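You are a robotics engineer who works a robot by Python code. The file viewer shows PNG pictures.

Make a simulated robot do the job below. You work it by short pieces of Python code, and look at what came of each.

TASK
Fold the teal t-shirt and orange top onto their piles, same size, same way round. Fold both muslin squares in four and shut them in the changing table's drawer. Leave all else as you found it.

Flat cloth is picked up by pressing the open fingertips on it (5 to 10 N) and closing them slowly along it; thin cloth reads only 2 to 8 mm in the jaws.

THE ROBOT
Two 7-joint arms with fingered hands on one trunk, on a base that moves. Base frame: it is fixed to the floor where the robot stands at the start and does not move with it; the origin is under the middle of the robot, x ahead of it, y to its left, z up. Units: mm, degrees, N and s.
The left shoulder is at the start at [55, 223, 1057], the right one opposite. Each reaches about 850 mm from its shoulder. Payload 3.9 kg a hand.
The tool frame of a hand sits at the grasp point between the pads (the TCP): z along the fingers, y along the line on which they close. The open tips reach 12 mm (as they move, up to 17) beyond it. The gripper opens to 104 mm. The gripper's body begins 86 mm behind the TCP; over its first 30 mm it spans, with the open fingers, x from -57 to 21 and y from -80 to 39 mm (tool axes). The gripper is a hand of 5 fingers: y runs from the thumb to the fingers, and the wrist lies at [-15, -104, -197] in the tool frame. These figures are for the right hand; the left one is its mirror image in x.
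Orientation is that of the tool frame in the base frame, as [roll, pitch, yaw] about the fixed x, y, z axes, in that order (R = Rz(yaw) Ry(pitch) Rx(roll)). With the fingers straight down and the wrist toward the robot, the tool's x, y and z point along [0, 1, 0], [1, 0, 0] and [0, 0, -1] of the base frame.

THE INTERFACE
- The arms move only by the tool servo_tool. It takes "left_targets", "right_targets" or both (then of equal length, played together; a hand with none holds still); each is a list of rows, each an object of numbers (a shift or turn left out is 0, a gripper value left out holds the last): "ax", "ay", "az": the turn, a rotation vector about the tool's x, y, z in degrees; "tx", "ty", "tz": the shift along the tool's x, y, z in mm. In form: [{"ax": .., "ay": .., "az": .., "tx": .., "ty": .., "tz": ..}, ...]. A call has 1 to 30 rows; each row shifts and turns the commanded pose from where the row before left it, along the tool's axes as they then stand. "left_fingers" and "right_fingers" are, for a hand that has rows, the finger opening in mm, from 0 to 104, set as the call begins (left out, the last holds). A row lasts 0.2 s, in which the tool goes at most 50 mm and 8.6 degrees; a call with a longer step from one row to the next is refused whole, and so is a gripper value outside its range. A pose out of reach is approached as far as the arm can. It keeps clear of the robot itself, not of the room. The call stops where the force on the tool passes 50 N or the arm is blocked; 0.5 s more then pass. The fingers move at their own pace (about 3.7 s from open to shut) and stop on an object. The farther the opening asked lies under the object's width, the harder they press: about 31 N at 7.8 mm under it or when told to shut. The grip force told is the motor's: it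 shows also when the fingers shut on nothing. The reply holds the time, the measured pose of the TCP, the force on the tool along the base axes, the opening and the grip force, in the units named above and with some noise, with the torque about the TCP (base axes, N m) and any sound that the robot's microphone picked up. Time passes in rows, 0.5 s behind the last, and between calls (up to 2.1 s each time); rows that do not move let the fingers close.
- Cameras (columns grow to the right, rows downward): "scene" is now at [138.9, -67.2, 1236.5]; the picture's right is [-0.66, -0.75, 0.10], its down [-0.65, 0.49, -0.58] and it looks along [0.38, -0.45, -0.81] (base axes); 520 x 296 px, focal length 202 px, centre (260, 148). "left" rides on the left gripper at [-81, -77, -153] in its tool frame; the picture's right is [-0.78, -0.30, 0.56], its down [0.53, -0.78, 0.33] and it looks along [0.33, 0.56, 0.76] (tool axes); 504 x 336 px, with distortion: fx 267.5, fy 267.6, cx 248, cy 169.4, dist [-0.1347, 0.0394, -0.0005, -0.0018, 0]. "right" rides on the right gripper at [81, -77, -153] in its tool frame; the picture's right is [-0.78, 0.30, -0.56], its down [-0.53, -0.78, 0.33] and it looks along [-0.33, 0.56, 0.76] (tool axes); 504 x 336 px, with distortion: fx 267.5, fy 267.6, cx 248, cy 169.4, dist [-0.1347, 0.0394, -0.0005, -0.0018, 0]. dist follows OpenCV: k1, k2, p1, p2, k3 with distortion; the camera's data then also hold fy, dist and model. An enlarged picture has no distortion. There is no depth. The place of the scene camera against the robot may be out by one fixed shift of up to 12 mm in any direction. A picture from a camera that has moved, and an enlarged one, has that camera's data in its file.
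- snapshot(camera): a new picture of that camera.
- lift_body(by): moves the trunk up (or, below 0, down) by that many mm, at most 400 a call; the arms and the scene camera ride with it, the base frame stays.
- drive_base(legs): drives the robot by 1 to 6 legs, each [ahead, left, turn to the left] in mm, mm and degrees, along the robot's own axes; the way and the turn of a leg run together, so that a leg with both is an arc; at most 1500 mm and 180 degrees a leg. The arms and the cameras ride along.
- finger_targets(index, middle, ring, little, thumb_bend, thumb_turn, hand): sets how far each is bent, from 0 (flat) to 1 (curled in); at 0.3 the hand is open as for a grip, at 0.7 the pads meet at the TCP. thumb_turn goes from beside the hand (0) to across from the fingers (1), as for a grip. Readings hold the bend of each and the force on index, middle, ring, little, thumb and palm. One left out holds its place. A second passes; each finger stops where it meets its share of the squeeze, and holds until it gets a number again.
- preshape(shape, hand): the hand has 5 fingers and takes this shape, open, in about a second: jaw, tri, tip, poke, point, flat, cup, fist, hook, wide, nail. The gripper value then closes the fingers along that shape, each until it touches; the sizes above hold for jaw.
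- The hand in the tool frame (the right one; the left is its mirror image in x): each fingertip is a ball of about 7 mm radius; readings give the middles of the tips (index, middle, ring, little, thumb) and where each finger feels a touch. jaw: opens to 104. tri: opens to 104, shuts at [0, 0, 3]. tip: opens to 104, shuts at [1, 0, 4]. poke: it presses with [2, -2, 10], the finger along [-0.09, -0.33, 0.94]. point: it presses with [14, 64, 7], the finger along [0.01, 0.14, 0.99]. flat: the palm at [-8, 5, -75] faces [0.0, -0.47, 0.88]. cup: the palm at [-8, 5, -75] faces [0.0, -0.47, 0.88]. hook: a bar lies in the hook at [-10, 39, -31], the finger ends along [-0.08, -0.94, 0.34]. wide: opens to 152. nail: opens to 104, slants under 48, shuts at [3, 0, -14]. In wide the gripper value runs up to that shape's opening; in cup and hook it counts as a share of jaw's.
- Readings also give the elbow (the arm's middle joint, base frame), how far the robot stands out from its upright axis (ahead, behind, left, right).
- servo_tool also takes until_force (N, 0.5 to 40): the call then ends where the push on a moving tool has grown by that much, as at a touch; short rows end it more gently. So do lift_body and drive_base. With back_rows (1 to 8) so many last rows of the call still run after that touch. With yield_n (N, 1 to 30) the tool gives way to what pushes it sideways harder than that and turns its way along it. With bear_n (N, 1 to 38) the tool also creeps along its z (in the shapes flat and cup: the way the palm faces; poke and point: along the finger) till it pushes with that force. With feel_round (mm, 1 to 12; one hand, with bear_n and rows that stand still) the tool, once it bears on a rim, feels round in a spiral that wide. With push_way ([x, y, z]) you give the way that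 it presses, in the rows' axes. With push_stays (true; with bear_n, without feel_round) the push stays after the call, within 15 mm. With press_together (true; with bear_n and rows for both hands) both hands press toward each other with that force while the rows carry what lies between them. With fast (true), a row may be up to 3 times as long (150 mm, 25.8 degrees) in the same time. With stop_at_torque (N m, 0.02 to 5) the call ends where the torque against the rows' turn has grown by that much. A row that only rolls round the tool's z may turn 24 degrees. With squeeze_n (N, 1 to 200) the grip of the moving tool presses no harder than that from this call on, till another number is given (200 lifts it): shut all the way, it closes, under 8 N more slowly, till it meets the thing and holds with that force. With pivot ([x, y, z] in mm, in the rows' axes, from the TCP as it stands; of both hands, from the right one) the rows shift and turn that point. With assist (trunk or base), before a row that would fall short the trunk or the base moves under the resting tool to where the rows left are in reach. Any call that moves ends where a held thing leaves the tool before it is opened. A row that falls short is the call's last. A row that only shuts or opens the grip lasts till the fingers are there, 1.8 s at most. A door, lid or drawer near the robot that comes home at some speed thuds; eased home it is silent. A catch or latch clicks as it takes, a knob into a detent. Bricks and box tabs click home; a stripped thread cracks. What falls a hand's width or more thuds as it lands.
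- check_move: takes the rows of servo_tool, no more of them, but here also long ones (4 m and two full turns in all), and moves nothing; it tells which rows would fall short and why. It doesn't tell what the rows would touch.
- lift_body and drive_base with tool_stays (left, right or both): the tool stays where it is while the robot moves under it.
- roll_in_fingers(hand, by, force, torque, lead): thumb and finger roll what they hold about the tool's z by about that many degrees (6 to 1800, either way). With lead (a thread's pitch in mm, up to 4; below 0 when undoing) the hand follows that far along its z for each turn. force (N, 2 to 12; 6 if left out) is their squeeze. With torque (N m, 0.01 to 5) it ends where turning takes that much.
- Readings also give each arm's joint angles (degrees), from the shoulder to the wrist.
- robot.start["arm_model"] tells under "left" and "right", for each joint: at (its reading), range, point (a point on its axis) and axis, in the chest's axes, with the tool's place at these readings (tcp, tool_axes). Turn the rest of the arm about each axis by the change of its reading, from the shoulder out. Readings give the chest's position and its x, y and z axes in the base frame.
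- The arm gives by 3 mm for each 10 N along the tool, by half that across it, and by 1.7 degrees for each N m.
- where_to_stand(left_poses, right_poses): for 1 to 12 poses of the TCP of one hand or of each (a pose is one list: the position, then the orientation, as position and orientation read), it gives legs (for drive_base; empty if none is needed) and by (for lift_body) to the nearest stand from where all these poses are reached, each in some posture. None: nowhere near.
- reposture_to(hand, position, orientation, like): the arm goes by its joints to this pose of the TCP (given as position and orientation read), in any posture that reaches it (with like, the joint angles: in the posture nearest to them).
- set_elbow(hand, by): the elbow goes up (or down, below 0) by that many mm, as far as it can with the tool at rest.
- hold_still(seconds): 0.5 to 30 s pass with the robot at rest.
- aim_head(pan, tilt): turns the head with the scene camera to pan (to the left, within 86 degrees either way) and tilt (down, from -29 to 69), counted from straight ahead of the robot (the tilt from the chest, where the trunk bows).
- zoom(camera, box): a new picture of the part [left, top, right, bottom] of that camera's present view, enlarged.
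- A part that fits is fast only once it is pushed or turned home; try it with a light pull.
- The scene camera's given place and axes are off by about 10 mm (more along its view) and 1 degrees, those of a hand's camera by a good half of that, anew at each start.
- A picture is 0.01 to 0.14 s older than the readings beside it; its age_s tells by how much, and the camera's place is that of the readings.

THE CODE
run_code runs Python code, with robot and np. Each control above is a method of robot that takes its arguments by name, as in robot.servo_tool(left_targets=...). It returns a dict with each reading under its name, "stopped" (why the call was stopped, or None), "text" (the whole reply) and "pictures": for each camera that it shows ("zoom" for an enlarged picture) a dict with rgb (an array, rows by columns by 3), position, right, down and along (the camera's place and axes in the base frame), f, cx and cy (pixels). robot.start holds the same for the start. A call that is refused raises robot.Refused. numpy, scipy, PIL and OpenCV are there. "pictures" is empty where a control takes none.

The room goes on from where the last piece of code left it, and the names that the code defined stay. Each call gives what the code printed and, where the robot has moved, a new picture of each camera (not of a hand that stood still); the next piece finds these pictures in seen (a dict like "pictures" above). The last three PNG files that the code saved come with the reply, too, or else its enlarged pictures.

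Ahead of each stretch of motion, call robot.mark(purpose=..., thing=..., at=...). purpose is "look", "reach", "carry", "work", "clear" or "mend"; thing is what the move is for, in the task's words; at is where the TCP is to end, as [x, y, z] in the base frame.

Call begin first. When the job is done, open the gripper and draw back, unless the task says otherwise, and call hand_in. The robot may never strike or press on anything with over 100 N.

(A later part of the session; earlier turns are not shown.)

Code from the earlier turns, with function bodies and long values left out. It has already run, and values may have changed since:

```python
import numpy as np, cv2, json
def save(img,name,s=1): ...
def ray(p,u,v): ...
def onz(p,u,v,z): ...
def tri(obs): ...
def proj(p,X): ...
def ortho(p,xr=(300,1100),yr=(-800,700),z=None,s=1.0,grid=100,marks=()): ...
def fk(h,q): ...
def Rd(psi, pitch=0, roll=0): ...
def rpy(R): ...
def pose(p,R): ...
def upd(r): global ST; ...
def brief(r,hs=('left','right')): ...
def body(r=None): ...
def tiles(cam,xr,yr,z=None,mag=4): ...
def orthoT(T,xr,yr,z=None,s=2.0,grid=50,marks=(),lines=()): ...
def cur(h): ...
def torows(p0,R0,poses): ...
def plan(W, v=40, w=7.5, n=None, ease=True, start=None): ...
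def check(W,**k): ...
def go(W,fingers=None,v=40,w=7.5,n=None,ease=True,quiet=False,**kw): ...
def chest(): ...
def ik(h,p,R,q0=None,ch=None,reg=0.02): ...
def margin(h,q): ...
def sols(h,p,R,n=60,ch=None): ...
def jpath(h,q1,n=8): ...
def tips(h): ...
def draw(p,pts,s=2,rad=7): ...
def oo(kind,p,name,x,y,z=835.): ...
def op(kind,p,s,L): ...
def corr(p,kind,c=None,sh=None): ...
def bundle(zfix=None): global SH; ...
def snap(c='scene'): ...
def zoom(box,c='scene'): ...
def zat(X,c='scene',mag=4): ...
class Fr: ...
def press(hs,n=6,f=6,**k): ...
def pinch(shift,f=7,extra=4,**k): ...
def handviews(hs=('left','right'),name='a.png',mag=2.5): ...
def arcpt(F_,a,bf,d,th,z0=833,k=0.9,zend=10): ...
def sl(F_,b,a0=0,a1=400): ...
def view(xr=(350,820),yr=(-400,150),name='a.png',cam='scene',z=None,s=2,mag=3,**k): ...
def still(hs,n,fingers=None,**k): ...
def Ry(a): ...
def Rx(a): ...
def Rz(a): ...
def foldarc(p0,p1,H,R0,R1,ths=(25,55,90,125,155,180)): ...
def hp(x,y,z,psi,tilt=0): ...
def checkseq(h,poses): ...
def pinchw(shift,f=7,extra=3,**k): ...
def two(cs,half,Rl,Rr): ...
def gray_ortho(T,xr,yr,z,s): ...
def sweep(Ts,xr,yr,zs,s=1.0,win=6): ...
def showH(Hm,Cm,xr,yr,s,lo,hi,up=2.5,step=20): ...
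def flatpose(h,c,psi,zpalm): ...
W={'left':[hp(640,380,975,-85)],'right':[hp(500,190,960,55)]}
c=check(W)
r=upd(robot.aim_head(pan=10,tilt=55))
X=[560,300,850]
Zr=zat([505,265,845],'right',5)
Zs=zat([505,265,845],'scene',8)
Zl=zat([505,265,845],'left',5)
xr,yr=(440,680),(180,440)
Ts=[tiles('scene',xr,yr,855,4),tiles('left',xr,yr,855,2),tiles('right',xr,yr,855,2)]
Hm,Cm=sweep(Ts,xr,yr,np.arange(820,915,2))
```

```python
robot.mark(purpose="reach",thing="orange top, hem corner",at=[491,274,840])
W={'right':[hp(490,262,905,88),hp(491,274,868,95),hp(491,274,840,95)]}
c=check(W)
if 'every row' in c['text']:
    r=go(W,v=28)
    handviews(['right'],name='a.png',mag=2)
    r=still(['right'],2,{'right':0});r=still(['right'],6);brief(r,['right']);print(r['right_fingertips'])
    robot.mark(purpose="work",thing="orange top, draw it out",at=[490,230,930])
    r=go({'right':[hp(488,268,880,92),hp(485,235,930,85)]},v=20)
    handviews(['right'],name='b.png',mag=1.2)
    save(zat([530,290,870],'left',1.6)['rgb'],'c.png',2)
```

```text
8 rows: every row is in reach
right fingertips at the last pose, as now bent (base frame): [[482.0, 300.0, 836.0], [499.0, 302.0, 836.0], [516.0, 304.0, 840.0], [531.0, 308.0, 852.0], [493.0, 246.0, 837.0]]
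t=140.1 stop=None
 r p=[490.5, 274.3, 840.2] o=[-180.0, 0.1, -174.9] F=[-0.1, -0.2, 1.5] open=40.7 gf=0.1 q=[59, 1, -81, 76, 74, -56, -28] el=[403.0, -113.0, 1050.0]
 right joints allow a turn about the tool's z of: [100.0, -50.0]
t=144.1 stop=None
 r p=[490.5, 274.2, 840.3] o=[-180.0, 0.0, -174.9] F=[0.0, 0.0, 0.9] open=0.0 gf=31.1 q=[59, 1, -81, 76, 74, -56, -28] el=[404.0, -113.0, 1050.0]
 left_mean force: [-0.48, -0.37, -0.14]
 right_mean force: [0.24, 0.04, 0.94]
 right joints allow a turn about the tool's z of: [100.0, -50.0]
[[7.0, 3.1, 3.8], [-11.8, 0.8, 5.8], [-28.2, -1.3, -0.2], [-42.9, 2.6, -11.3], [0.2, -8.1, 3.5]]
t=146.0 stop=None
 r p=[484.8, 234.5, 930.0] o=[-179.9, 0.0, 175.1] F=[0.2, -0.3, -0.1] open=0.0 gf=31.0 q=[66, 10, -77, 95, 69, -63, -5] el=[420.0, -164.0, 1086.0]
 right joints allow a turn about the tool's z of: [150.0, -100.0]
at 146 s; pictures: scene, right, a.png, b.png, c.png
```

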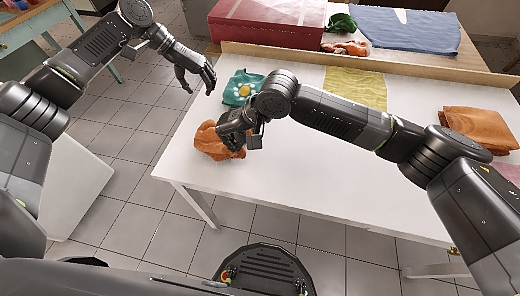

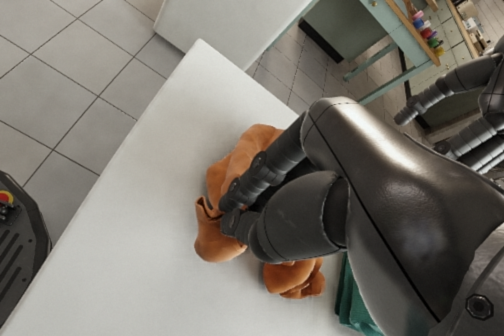

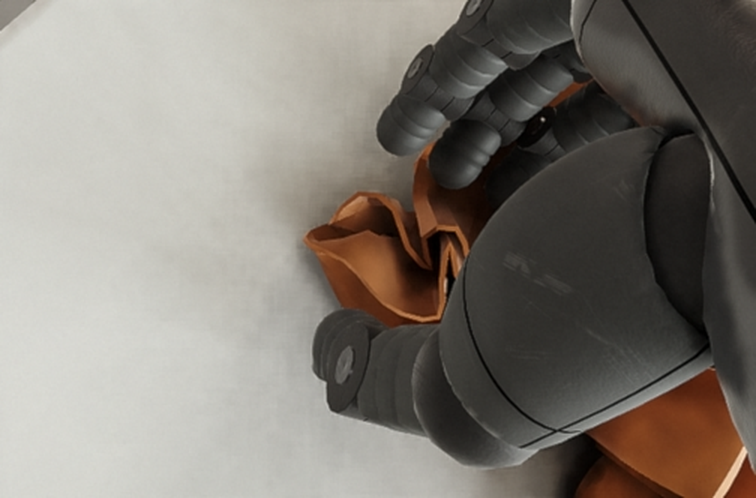

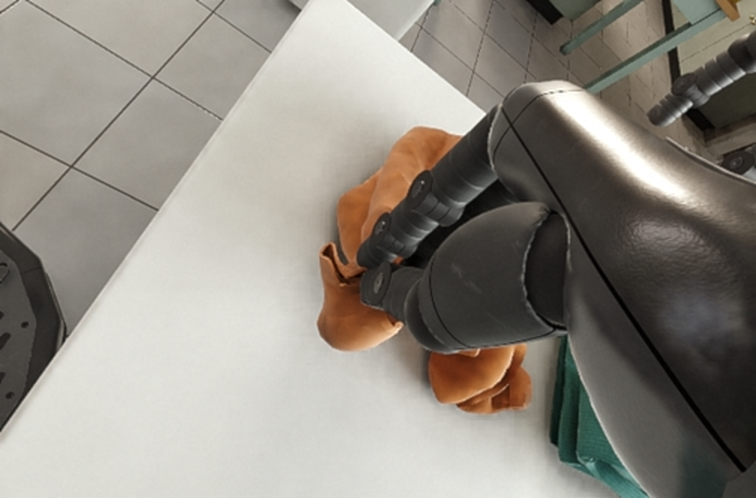

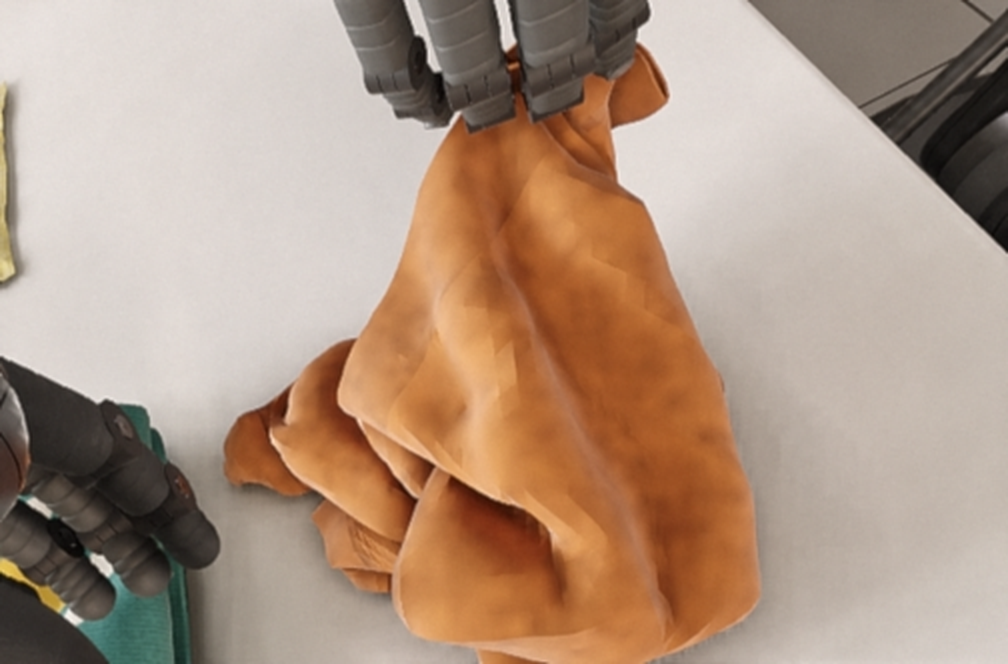

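```python
robot.mark(purpose="work",thing="orange top, draw it out",at=[520,-130,980])
W={'right':[hp(495,130,1020,75),hp(510,0,1050,70),hp(520,-130,980,70)]}
c=check(W,v=30)
if 'every row' in c['text']:
    r=go(W,v=30)
    view(xr=(380,800),yr=(-250,450),z=835,s=1.8);
    save(zat([530,100,850],'left',1.2)['rgb'],'b.png',2)
    save(zat([530,100,850],'right',1.2)['rgb'],'c.png',2)
```

```text
17 rows: every row is in reach
right fingertips at the last pose, as now bent (base frame): [[514.0, -125.0, 975.0], [531.0, -133.0, 974.0], [545.0, -141.0, 979.0], [561.0, -143.0, 991.0], [517.0, -138.0, 976.0]]
t=150.6 stop=None
 r p=[519.3, -130.3, 978.6] o=[179.7, -0.1, 160.0] F=[-0.1, -0.4, -0.2] open=0.0 gf=31.5 q=[58, 65, -58, 111, 98, -64, -33] el=[255.0, -416.0, 1146.0]
 right joints allow a turn about the tool's z of: [170.0, -160.0]
at 151 s; pictures: scene, right, a.png, b.png, c.png
```

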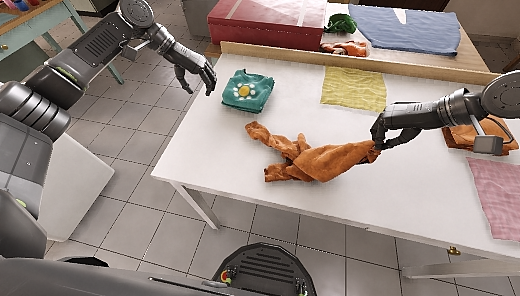

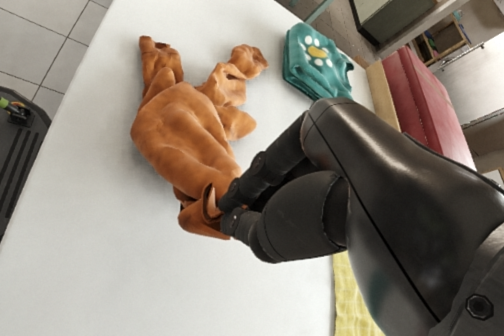

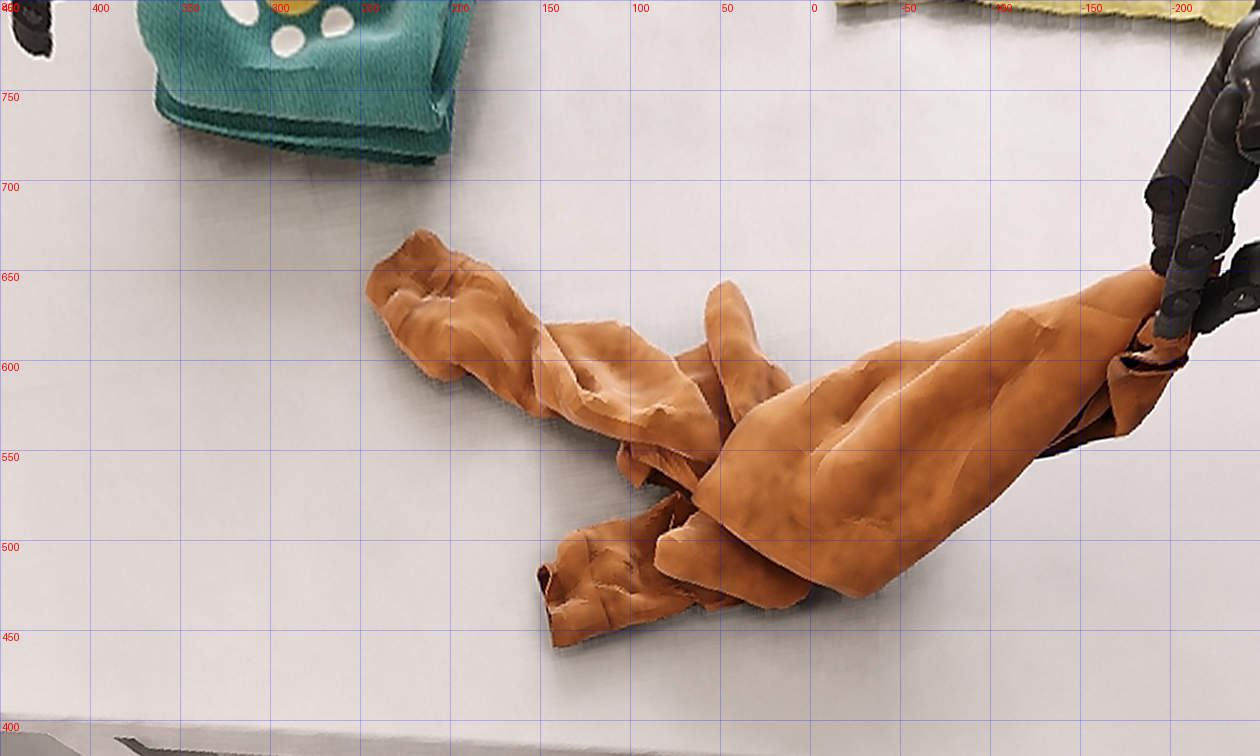

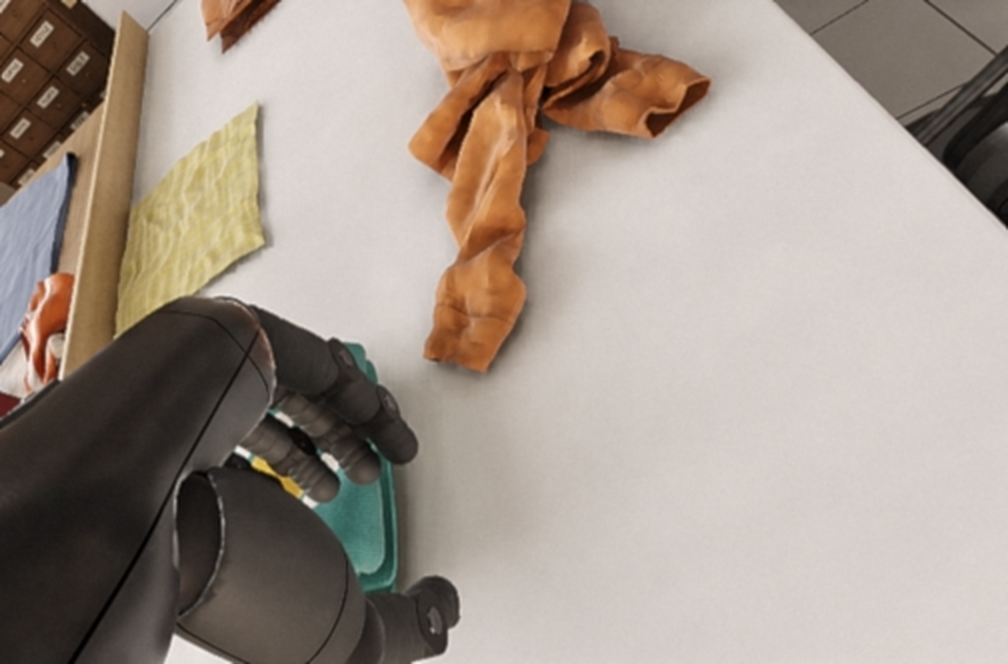

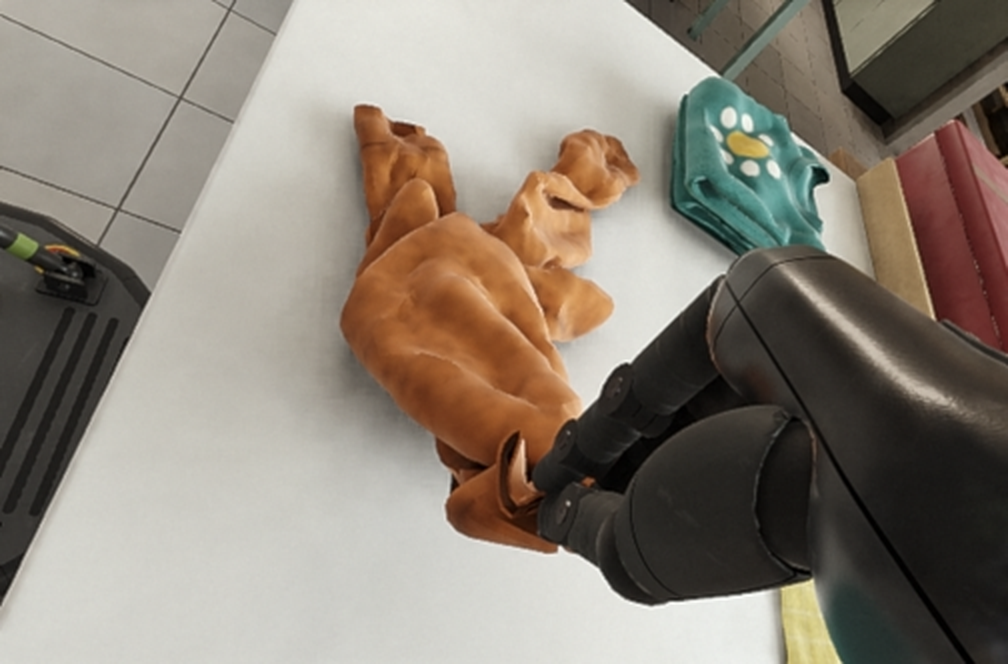

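```python
save(zat([510,-70,900],'scene',4.5)['rgb'],'a.png',2)
save(zat([520,60,850],'scene',4.5)['rgb'],'b.png',2)
save(zat([500,-110,940],'right',3)['rgb'],'c.png',2)
```

```text
at 151 s; pictures: a.png, b.png, c.png
```

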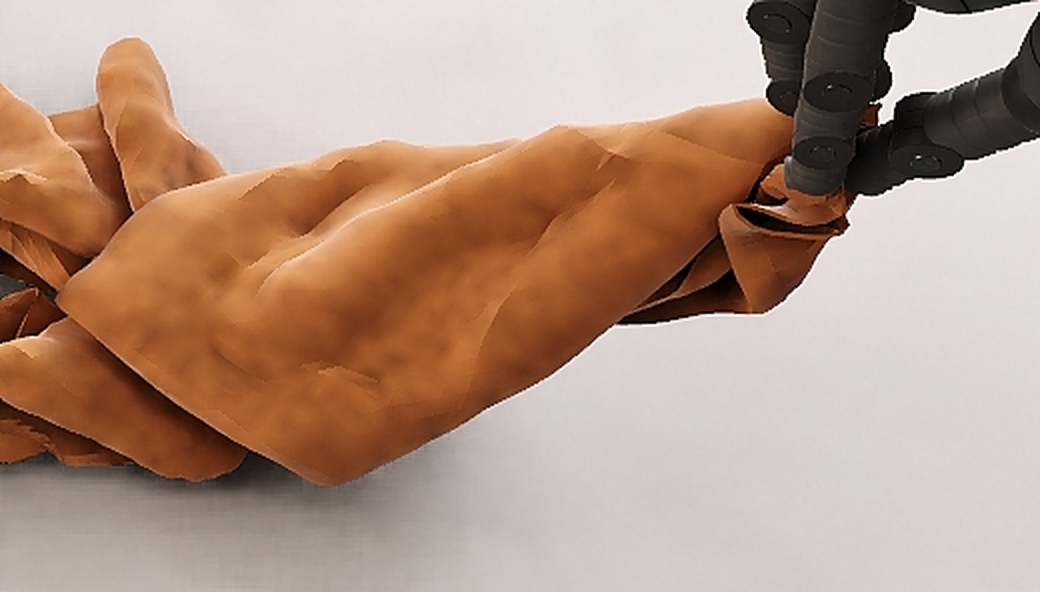

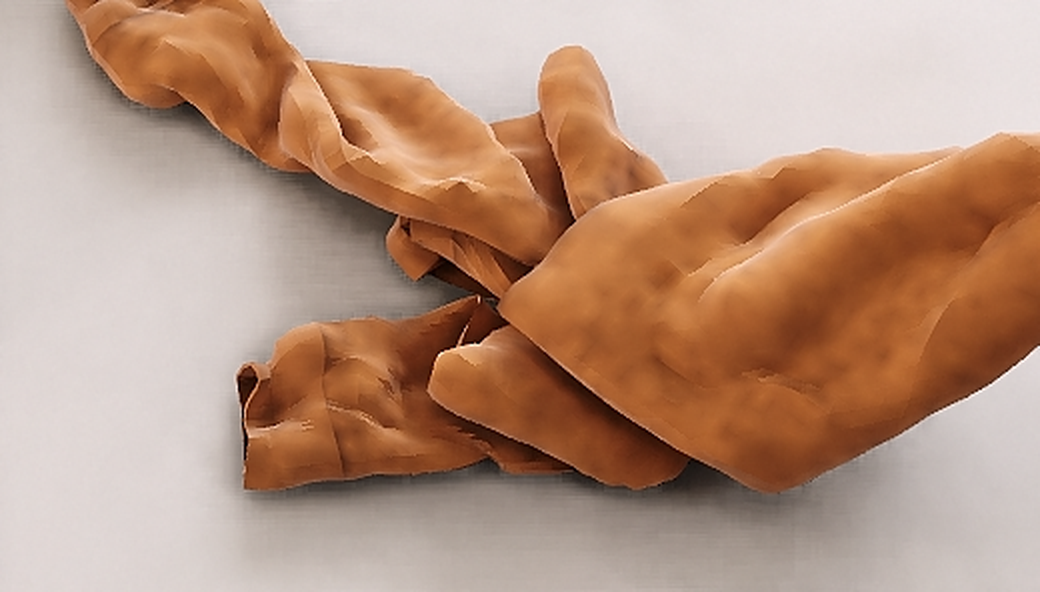

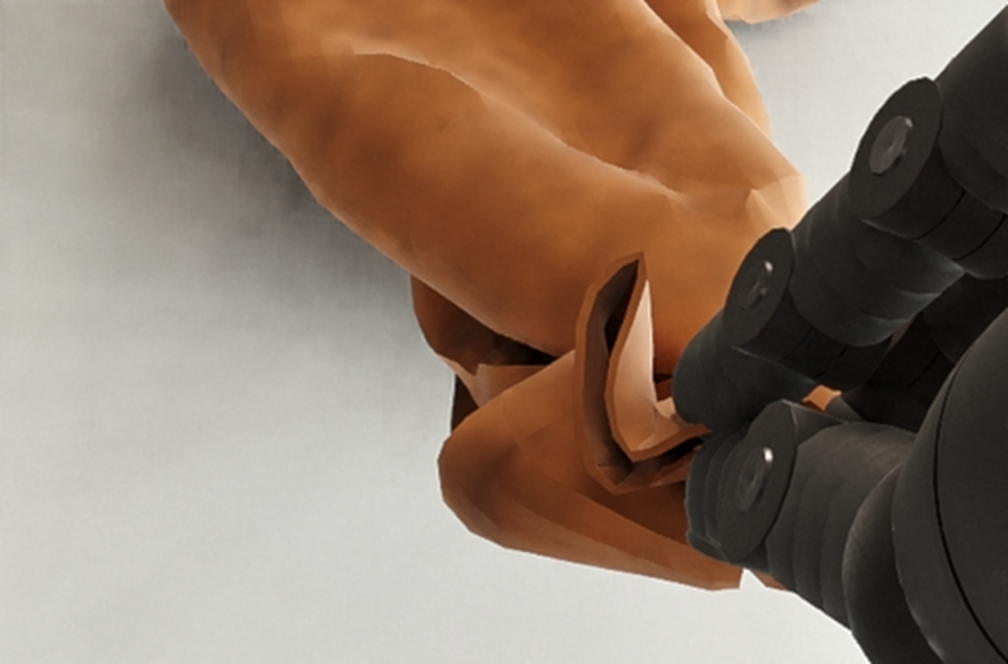

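```python
robot.mark(purpose="work",thing="orange top, draw it out",at=[540,-340,870])
W={'right':[hp(530,-250,930,75,0),hp(540,-340,872,80)]}
c=check(W,v=30)
if 'every row' in c['text']:
    r=go(W,v=30)
    r=upd(robot.aim_head(pan=-10,tilt=52))
    view(xr=(380,800),yr=(-420,280),z=835,s=1.8,mag=4);
    save(zat([530,-50,850],'left',2)['rgb'],'b.png',2)
    save(zat([530,-150,850],'right',1.2)['rgb'],'c.png',2)
```

```text
10 rows: every row is in reach
right fingertips at the last pose, as now bent (base frame): [[533.0, -336.0, 869.0], [552.0, -341.0, 868.0], [567.0, -346.0, 873.0], [582.0, -346.0, 885.0], [538.0, -347.0, 870.0]]
t=153.1 stop=None
 r p=[539.9, -340.3, 872.3] o=[-180.0, -0.1, 169.8] F=[0.0, -0.5, 0.0] open=0.0 gf=30.5 q=[49, 66, -56, 69, 115, -77, -89] el=[239.0, -418.0, 1129.0]
 right joints allow a turn about the tool's z of: [60.0, -100.0]
at 154 s; pictures: scene, right, a.png, b.png, c.png
```

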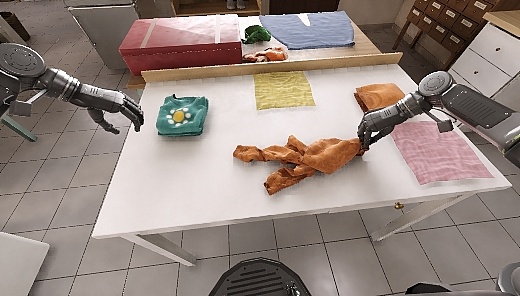

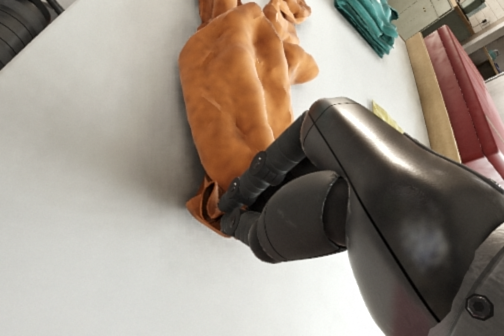

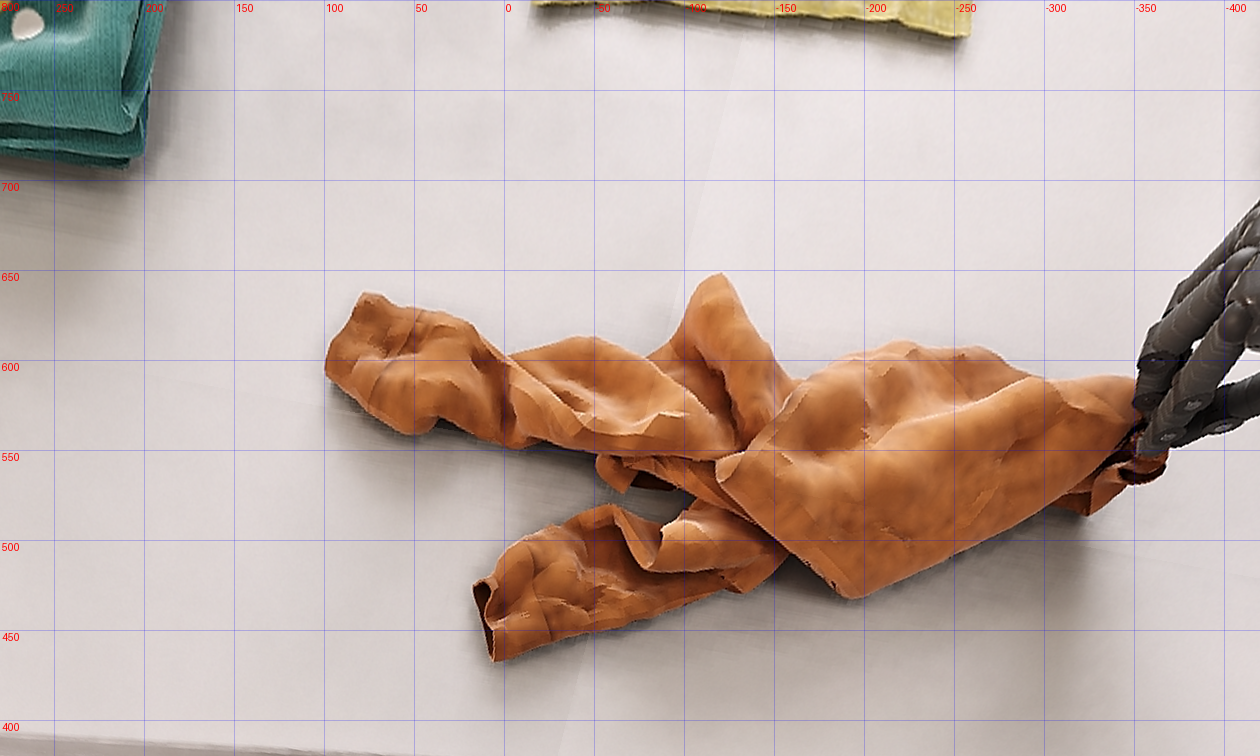

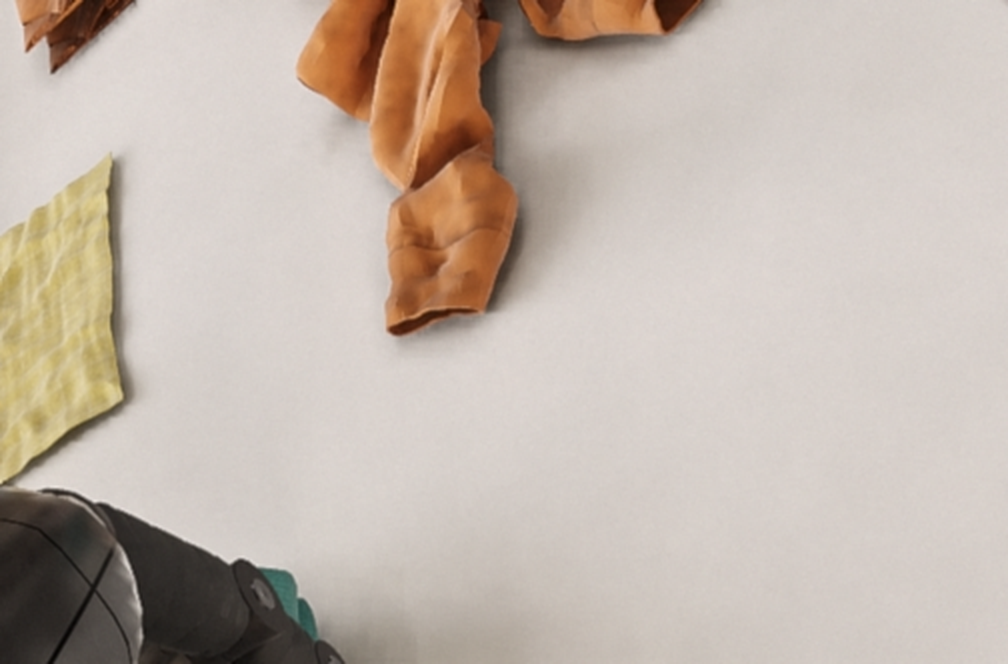

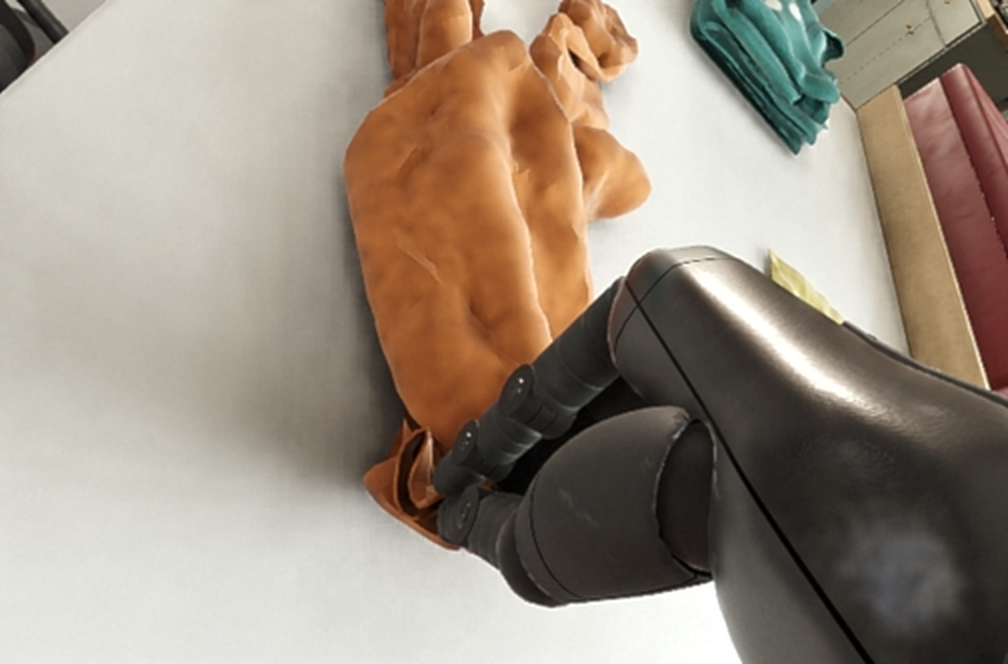

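```python
robot.mark(purpose="clear",thing="orange top, hem corner",at=[520,-290,960])
r=go({'right':[hp(540,-345,852,80)]},n=2,quiet=True)
r=still(['right'],6,{'right':32})
r=go({'right':[hp(540,-345,900,80),hp(520,-250,960,85)]},quiet=True)
robot.mark(purpose="reach",thing="orange top, cuffs",at=[461,-14,900])
W={'right':[hp(480,0,960,92)],'left':[hp(620,290,950,-98)]}
r=go(W,fingers={'left':32},quiet=True)
r=upd(robot.drive_base(legs=[[0,-150,0]]));body()
W={'right':[hp(462,-40,905,98)],'left':[hp(605,95,905,-105)]}
c=check(W)
if 'every row' in c['text']: r=go(W)
r=upd(robot.aim_head(pan=0,tilt=52))
save(np.hstack([view((400,700),(-130,170),None,c_,z=830,s=1.8,mag=2 if c_!='scene' else 4) for c_ in ('left','scene','right')]),'a.png')
```

```text
{'trunk travel left (down, up)': [-333.0, 58.0], 'robot x, y, heading': [105.0, -57.1, -0.0], 'stands out': [590.0, 350.0, 490.0, 520.0], 'chest position': [83.7, -53.9, 1219.0], 'chest axes': [[0.9999, -0.002, -0.0151], [0.002, 1.0, 0.0008], [0.0151, -0.0008, 0.9999]], 'head pan, tilt': [-10.0, 51.9]}
4 rows: every row is in reach
left fingertips at the last pose, as now bent (base frame): [[593.0, 75.0, 901.0], [610.0, 71.0, 901.0], [626.0, 65.0, 905.0], [640.0, 59.0, 917.0], [611.0, 119.0, 902.0]]
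right fingertips at the last pose, as now bent (base frame): [[453.0, -18.0, 900.0], [470.0, -15.0, 900.0], [487.0, -12.0, 904.0], [501.0, -9.0, 916.0], [466.0, -63.0, 902.0]]
t=165.5 stop=None
 r p=[461.9, -39.7, 904.8] o=[-179.9, 0.0, -172.0] F=[0.4, -0.3, 0.0] open=32.3 gf=0.1 q=[57, 29, -70, 107, 80, -67, -30] el=[372.0, -417.0, 1061.0]
 l p=[604.7, 96.3, 904.8] o=[180.0, -0.2, -15.1] F=[-0.1, 0.0, 0.2] open=33.0 gf=0.0 q=[64, 34, -64, 72, 101, -82, -75] el=[378.0, 338.0, 1100.0]
 left joints allow a turn about the tool's z of: [100.0, -220.0]
 right joints allow a turn about the tool's z of: [100.0, -160.0]
at 167 s; pictures: scene, right, left, a.png
```

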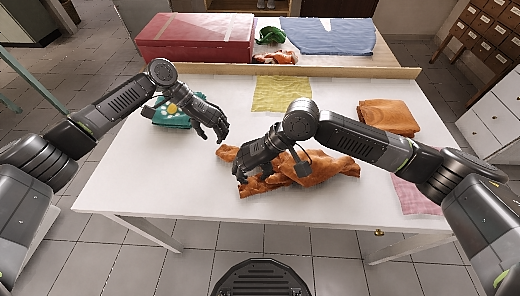

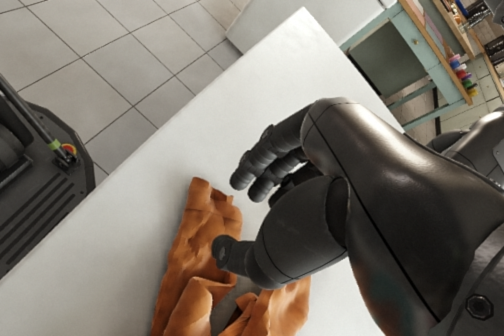

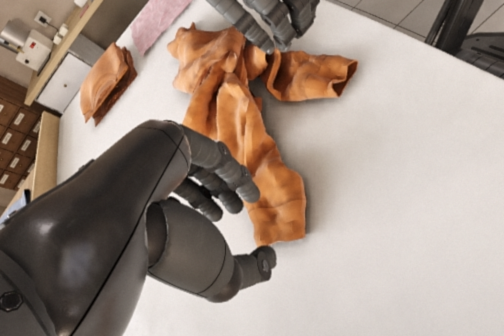

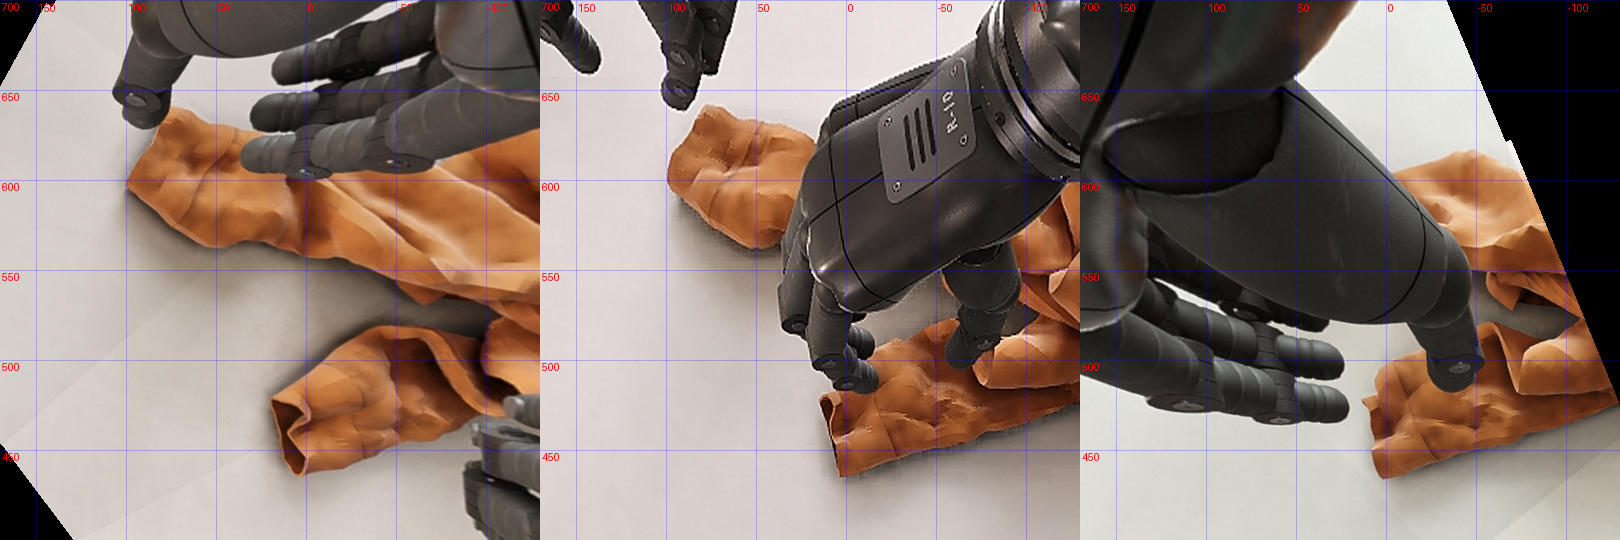

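```python
W={'right':[hp(461,-16,865,102),hp(461,-14,840,102)],'left':[hp(606,68,865,-110),hp(606,66,840,-110)]}
r=go(W,v=28,quiet=True)
r=press(['left','right'],n=4)
r=pinchw({'left':[0,0],'right':[0,0]})
handviews(name='b.png',mag=2)
robot.mark(purpose="work",thing="orange top, stretch it by the cuffs",at=[540,-300,1150])
W={'right':[hp(465,-25,920,100),hp(490,-130,1060,90),hp(530,-290,1150,85)],'left':[hp(603,66,920,-108),hp(580,110,1060,-95),hp(545,170,1150,-85)]}
c=check(W,v=30)
if 'every row' in c['text']:
    r=go(W,v=30)
    save(zat([540,-60,1000],mag=1.8)['rgb'],'a.png',2)
```

```text
t=168.8 stop=None
 l p=[606.1, 65.1, 833.1] o=[179.7, -0.2, -19.9] F=[-0.4, -0.3, 5.0] open=33.2 gf=0.1 q=[60, 26, -65, 60, 98, -79, -85] el=[386.0, 295.0, 1070.0]
 r p=[461.1, -13.6, 832.9] o=[-180.0, 0.0, -168.2] F=[0.6, -0.5, 4.3] open=32.5 gf=0.0 q=[52, 23, -74, 96, 77, -62, -39] el=[366.0, -387.0, 1030.0]
 left_mean force: [-0.38, -0.23, 1.08]
 right_mean force: [0.17, -0.38, 1.07]
 left joints allow a turn about the tool's z of: [90.0, -240.0]
 right joints allow a turn about the tool's z of: [130.0, -150.0]
   left [0.0, 0.0, 0.0, 0.0, 0.0, 0.0] [[-6.2, 23.3, 4.7], [11.6, 22.6, 4.2], [28.7, 24.1, 0.0], [43.2, 25.6, -12.0], [0.8, -24.3, 3.4]]
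   right [0.0, 0.0, 0.0, 0.0, 0.0, 0.0] [[5.6, 22.7, 3.9], [-10.8, 22.7, 4.9], [-28.0, 23.5, 0.2], [-43.7, 25.7, -12.6], [-0.1, -24.0, 2.4]]
t=172.8 stop=None
 l p=[606.8, 64.3, 833.8] o=[179.8, 0.0, -19.8] F=[0.9, -1.5, 7.1] open=0.0 gf=31.4 q=[60, 25, -65, 60, 98, -80, -85] el=[387.0, 293.0, 1070.0]
 r p=[461.5, -13.9, 832.8] o=[-179.9, 0.0, -168.2] F=[0.1, -1.9, 6.9] open=0.0 gf=30.8 q=[52, 23, -74, 96, 77, -62, -39] el=[366.0, -386.0, 1030.0]
 left_mean force: [0.6, -1.0, 6.89]
 right_mean force: [0.07, -1.66, 6.75]
 left joints allow a turn about the tool's z of: [90.0, -240.0]
 right joints allow a turn about the tool's z of: [130.0, -150.0]
   left [0.0, 0.1, 0.0, 0.0, 0.0, 0.1] [[-6.9, 4.8, 5.2], [10.0, 3.1, 4.8], [28.2, 0.8, -0.2], [43.2, 1.5, -12.4], [-1.0, -7.7, 4.3]]
   right [0.1, 0.0, 0.0, 0.0, 0.0, 0.1] [[5.7, 5.6, 5.1], [-13.0, 1.8, 2.9], [-28.1, -0.6, 1.0], [-41.6, 1.6, -12.2], [-1.1, -6.5, 3.1]]
19 rows: every row is in reach
left fingertips at the last pose, as now bent (base frame): [[539.0, 165.0, 1142.0], [555.0, 169.0, 1142.0], [573.0, 173.0, 1147.0], [588.0, 172.0, 1159.0], [544.0, 179.0, 1143.0]]
right fingertips at the last pose, as now bent (base frame): [[525.0, -285.0, 1141.0], [544.0, -290.0, 1143.0], [559.0, -293.0, 1145.0], [573.0, -292.0, 1158.0], [531.0, -298.0, 1143.0]]
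t=177.5 stop=None
 r p=[531.0, -290.9, 1146.3] o=[179.8, -0.1, 175.5] F=[-0.1, -0.3, -0.2] open=0.0 gf=30.6 q=[76, 54, -46, 96, 111, -96, -39] el=[321.0, -534.0, 1181.0]
 l p=[544.9, 170.4, 1146.9] o=[-179.9, 0.1, 4.7] F=[-0.1, -0.8, -0.3] open=0.0 gf=30.9 q=[80, 53, -51, 94, 111, -93, -39] el=[333.0, 421.0, 1192.0]
 left joints allow a turn about the tool's z of: [120.0, -220.0]
 right joints allow a turn about the tool's z of: [220.0, -120.0]
at 178 s; pictures: scene, right, left, b.png, a.png
```

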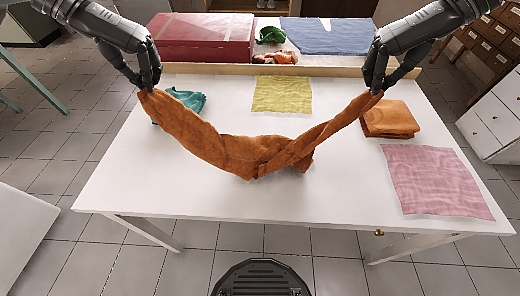

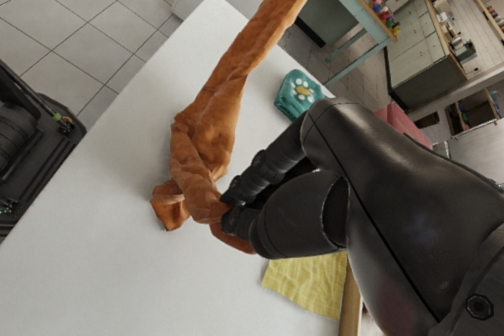

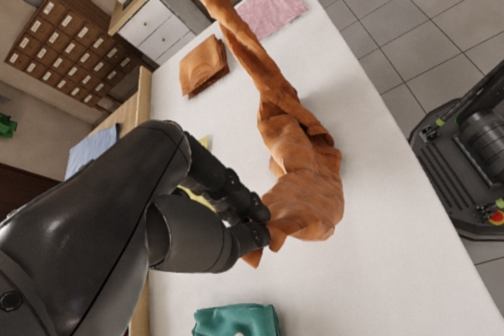

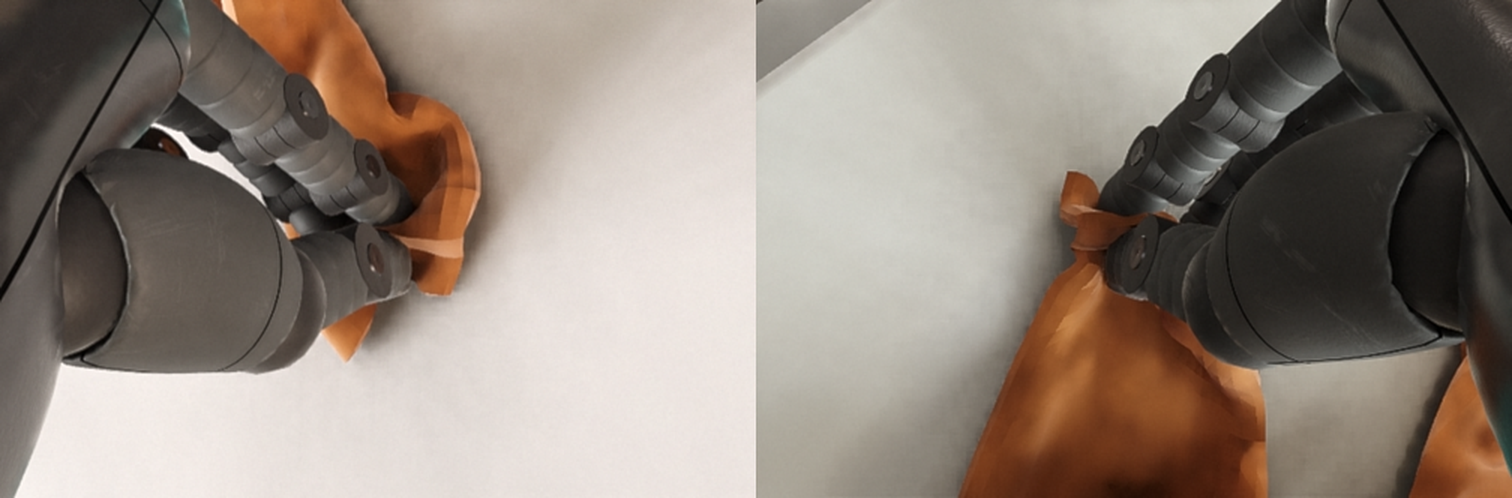

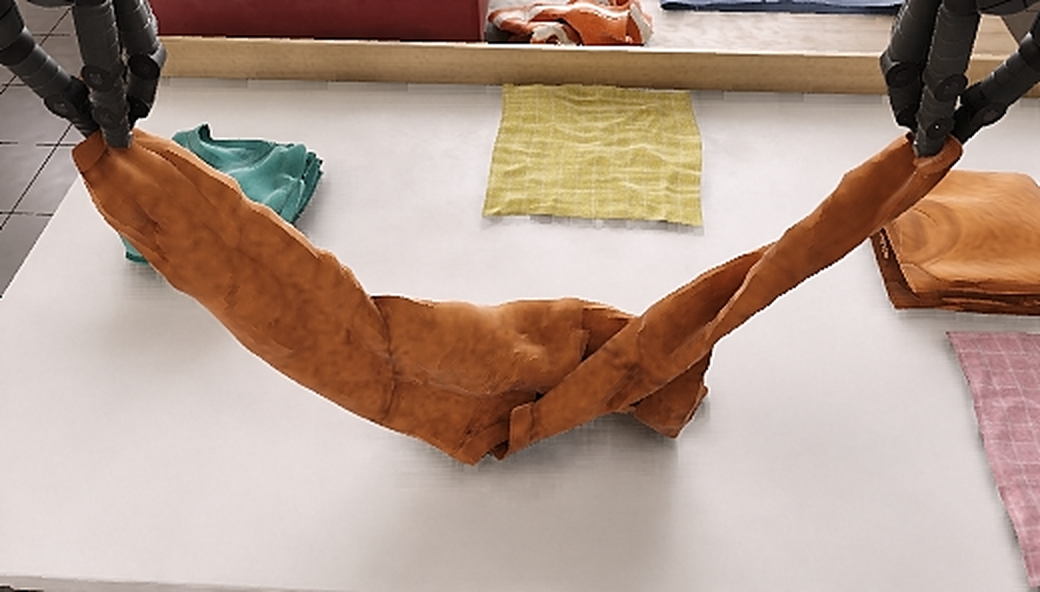

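```python
robot.mark(purpose="work",thing="orange top, stretch it by the cuffs",at=[530,-385,1270])
W={'right':[(np.array([530,-385,1270.]),Rd(85,35))],'left':[(np.array([530,265,1270.]),Rd(-85,35))]}
c=check(W,v=25)
if 'every row' in c['text']:
    r=go(W,v=25)
    r=upd(robot.aim_head(pan=0,tilt=42))
    save(zat([540,-60,1080],mag=1.3)['rgb'],'a.png',2.4)
    save(np.hstack([snap('left')['rgb'],snap('right')['rgb']]),'b.png',1.5)
```

```text
8 rows: every row is in reach
left fingertips at the last pose, as now bent (base frame): [[524.0, 258.0, 1268.0], [540.0, 261.0, 1268.0], [558.0, 268.0, 1270.0], [572.0, 274.0, 1281.0], [529.0, 269.0, 1262.0]]
right fingertips at the last pose, as now bent (base frame): [[523.0, -376.0, 1269.0], [540.0, -379.0, 1268.0], [557.0, -386.0, 1269.0], [571.0, -394.0, 1281.0], [529.0, -388.0, 1264.0]]
t=179.6 stop=None
 r p=[529.4, -384.4, 1269.4] o=[145.0, -0.2, 174.6] F=[0.2, -0.1, -0.4] open=0.0 gf=30.9 q=[74, 62, -31, 73, 138, -98, -52] el=[284.0, -560.0, 1189.0]
 l p=[530.3, 265.1, 1269.9] o=[145.1, -0.1, 5.4] F=[-0.3, -1.7, -0.8] open=0.0 gf=30.8 q=[76, 63, -35, 76, 140, -95, -52] el=[282.0, 456.0, 1193.0]
 left joints allow a turn about the tool's z of: [30.0, -210.0]
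 right joints allow a turn about the tool's z of: [210.0, -30.0]
at 181 s; pictures: scene, right, left, a.png, b.png
```

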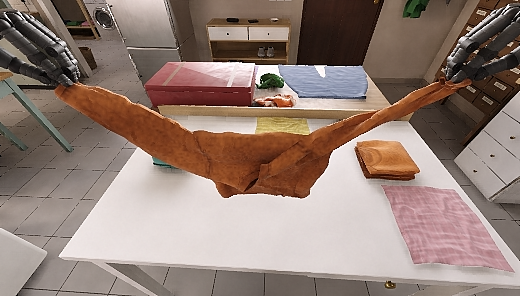

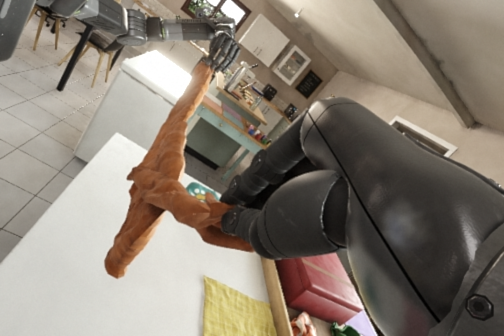

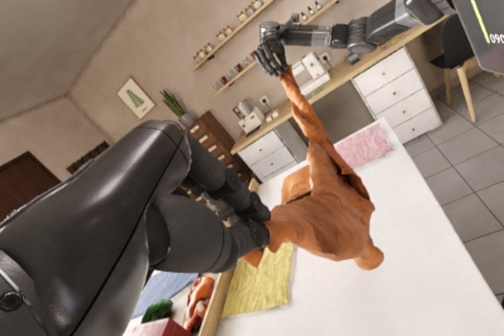

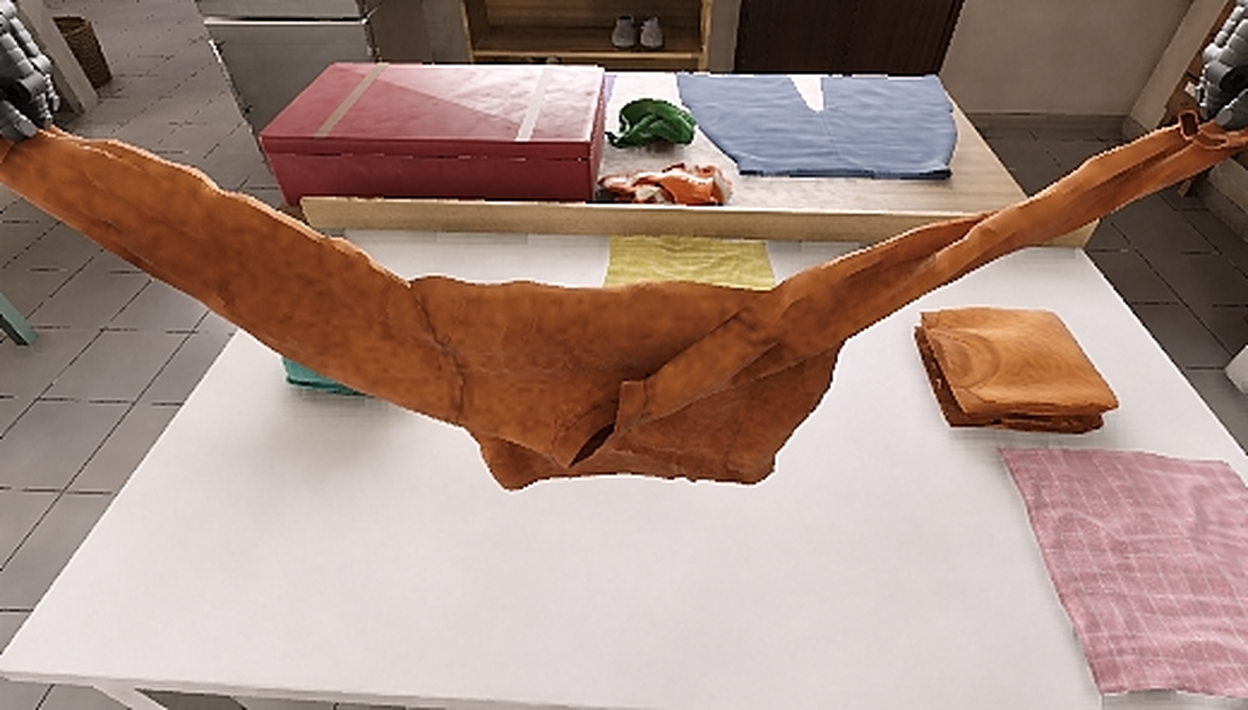

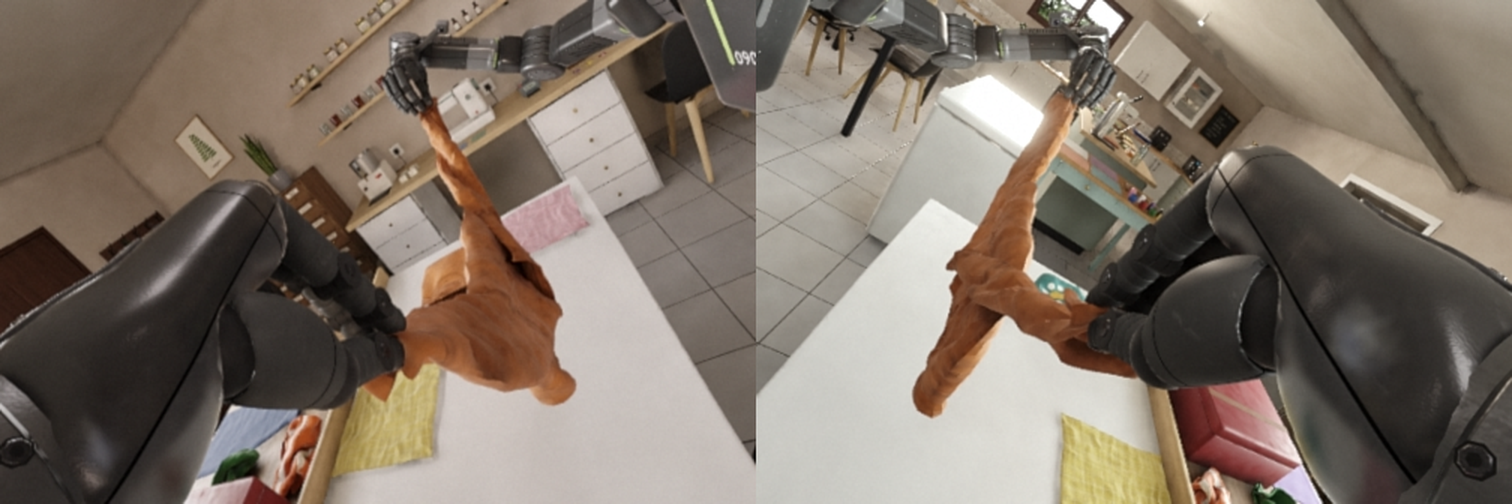

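```python
Zs=zoom([215,130,335,200]);save(Zs['rgb'],'a.png',2.4)
Zl=zoom([270,150,400,280],'left');Zr=zoom([90,150,220,285],'right')
save(Zl['rgb'],'b.png',2);save(Zr['rgb'],'c.png',2)
```

```text
at 182 s; pictures: a.png, b.png, c.png
```

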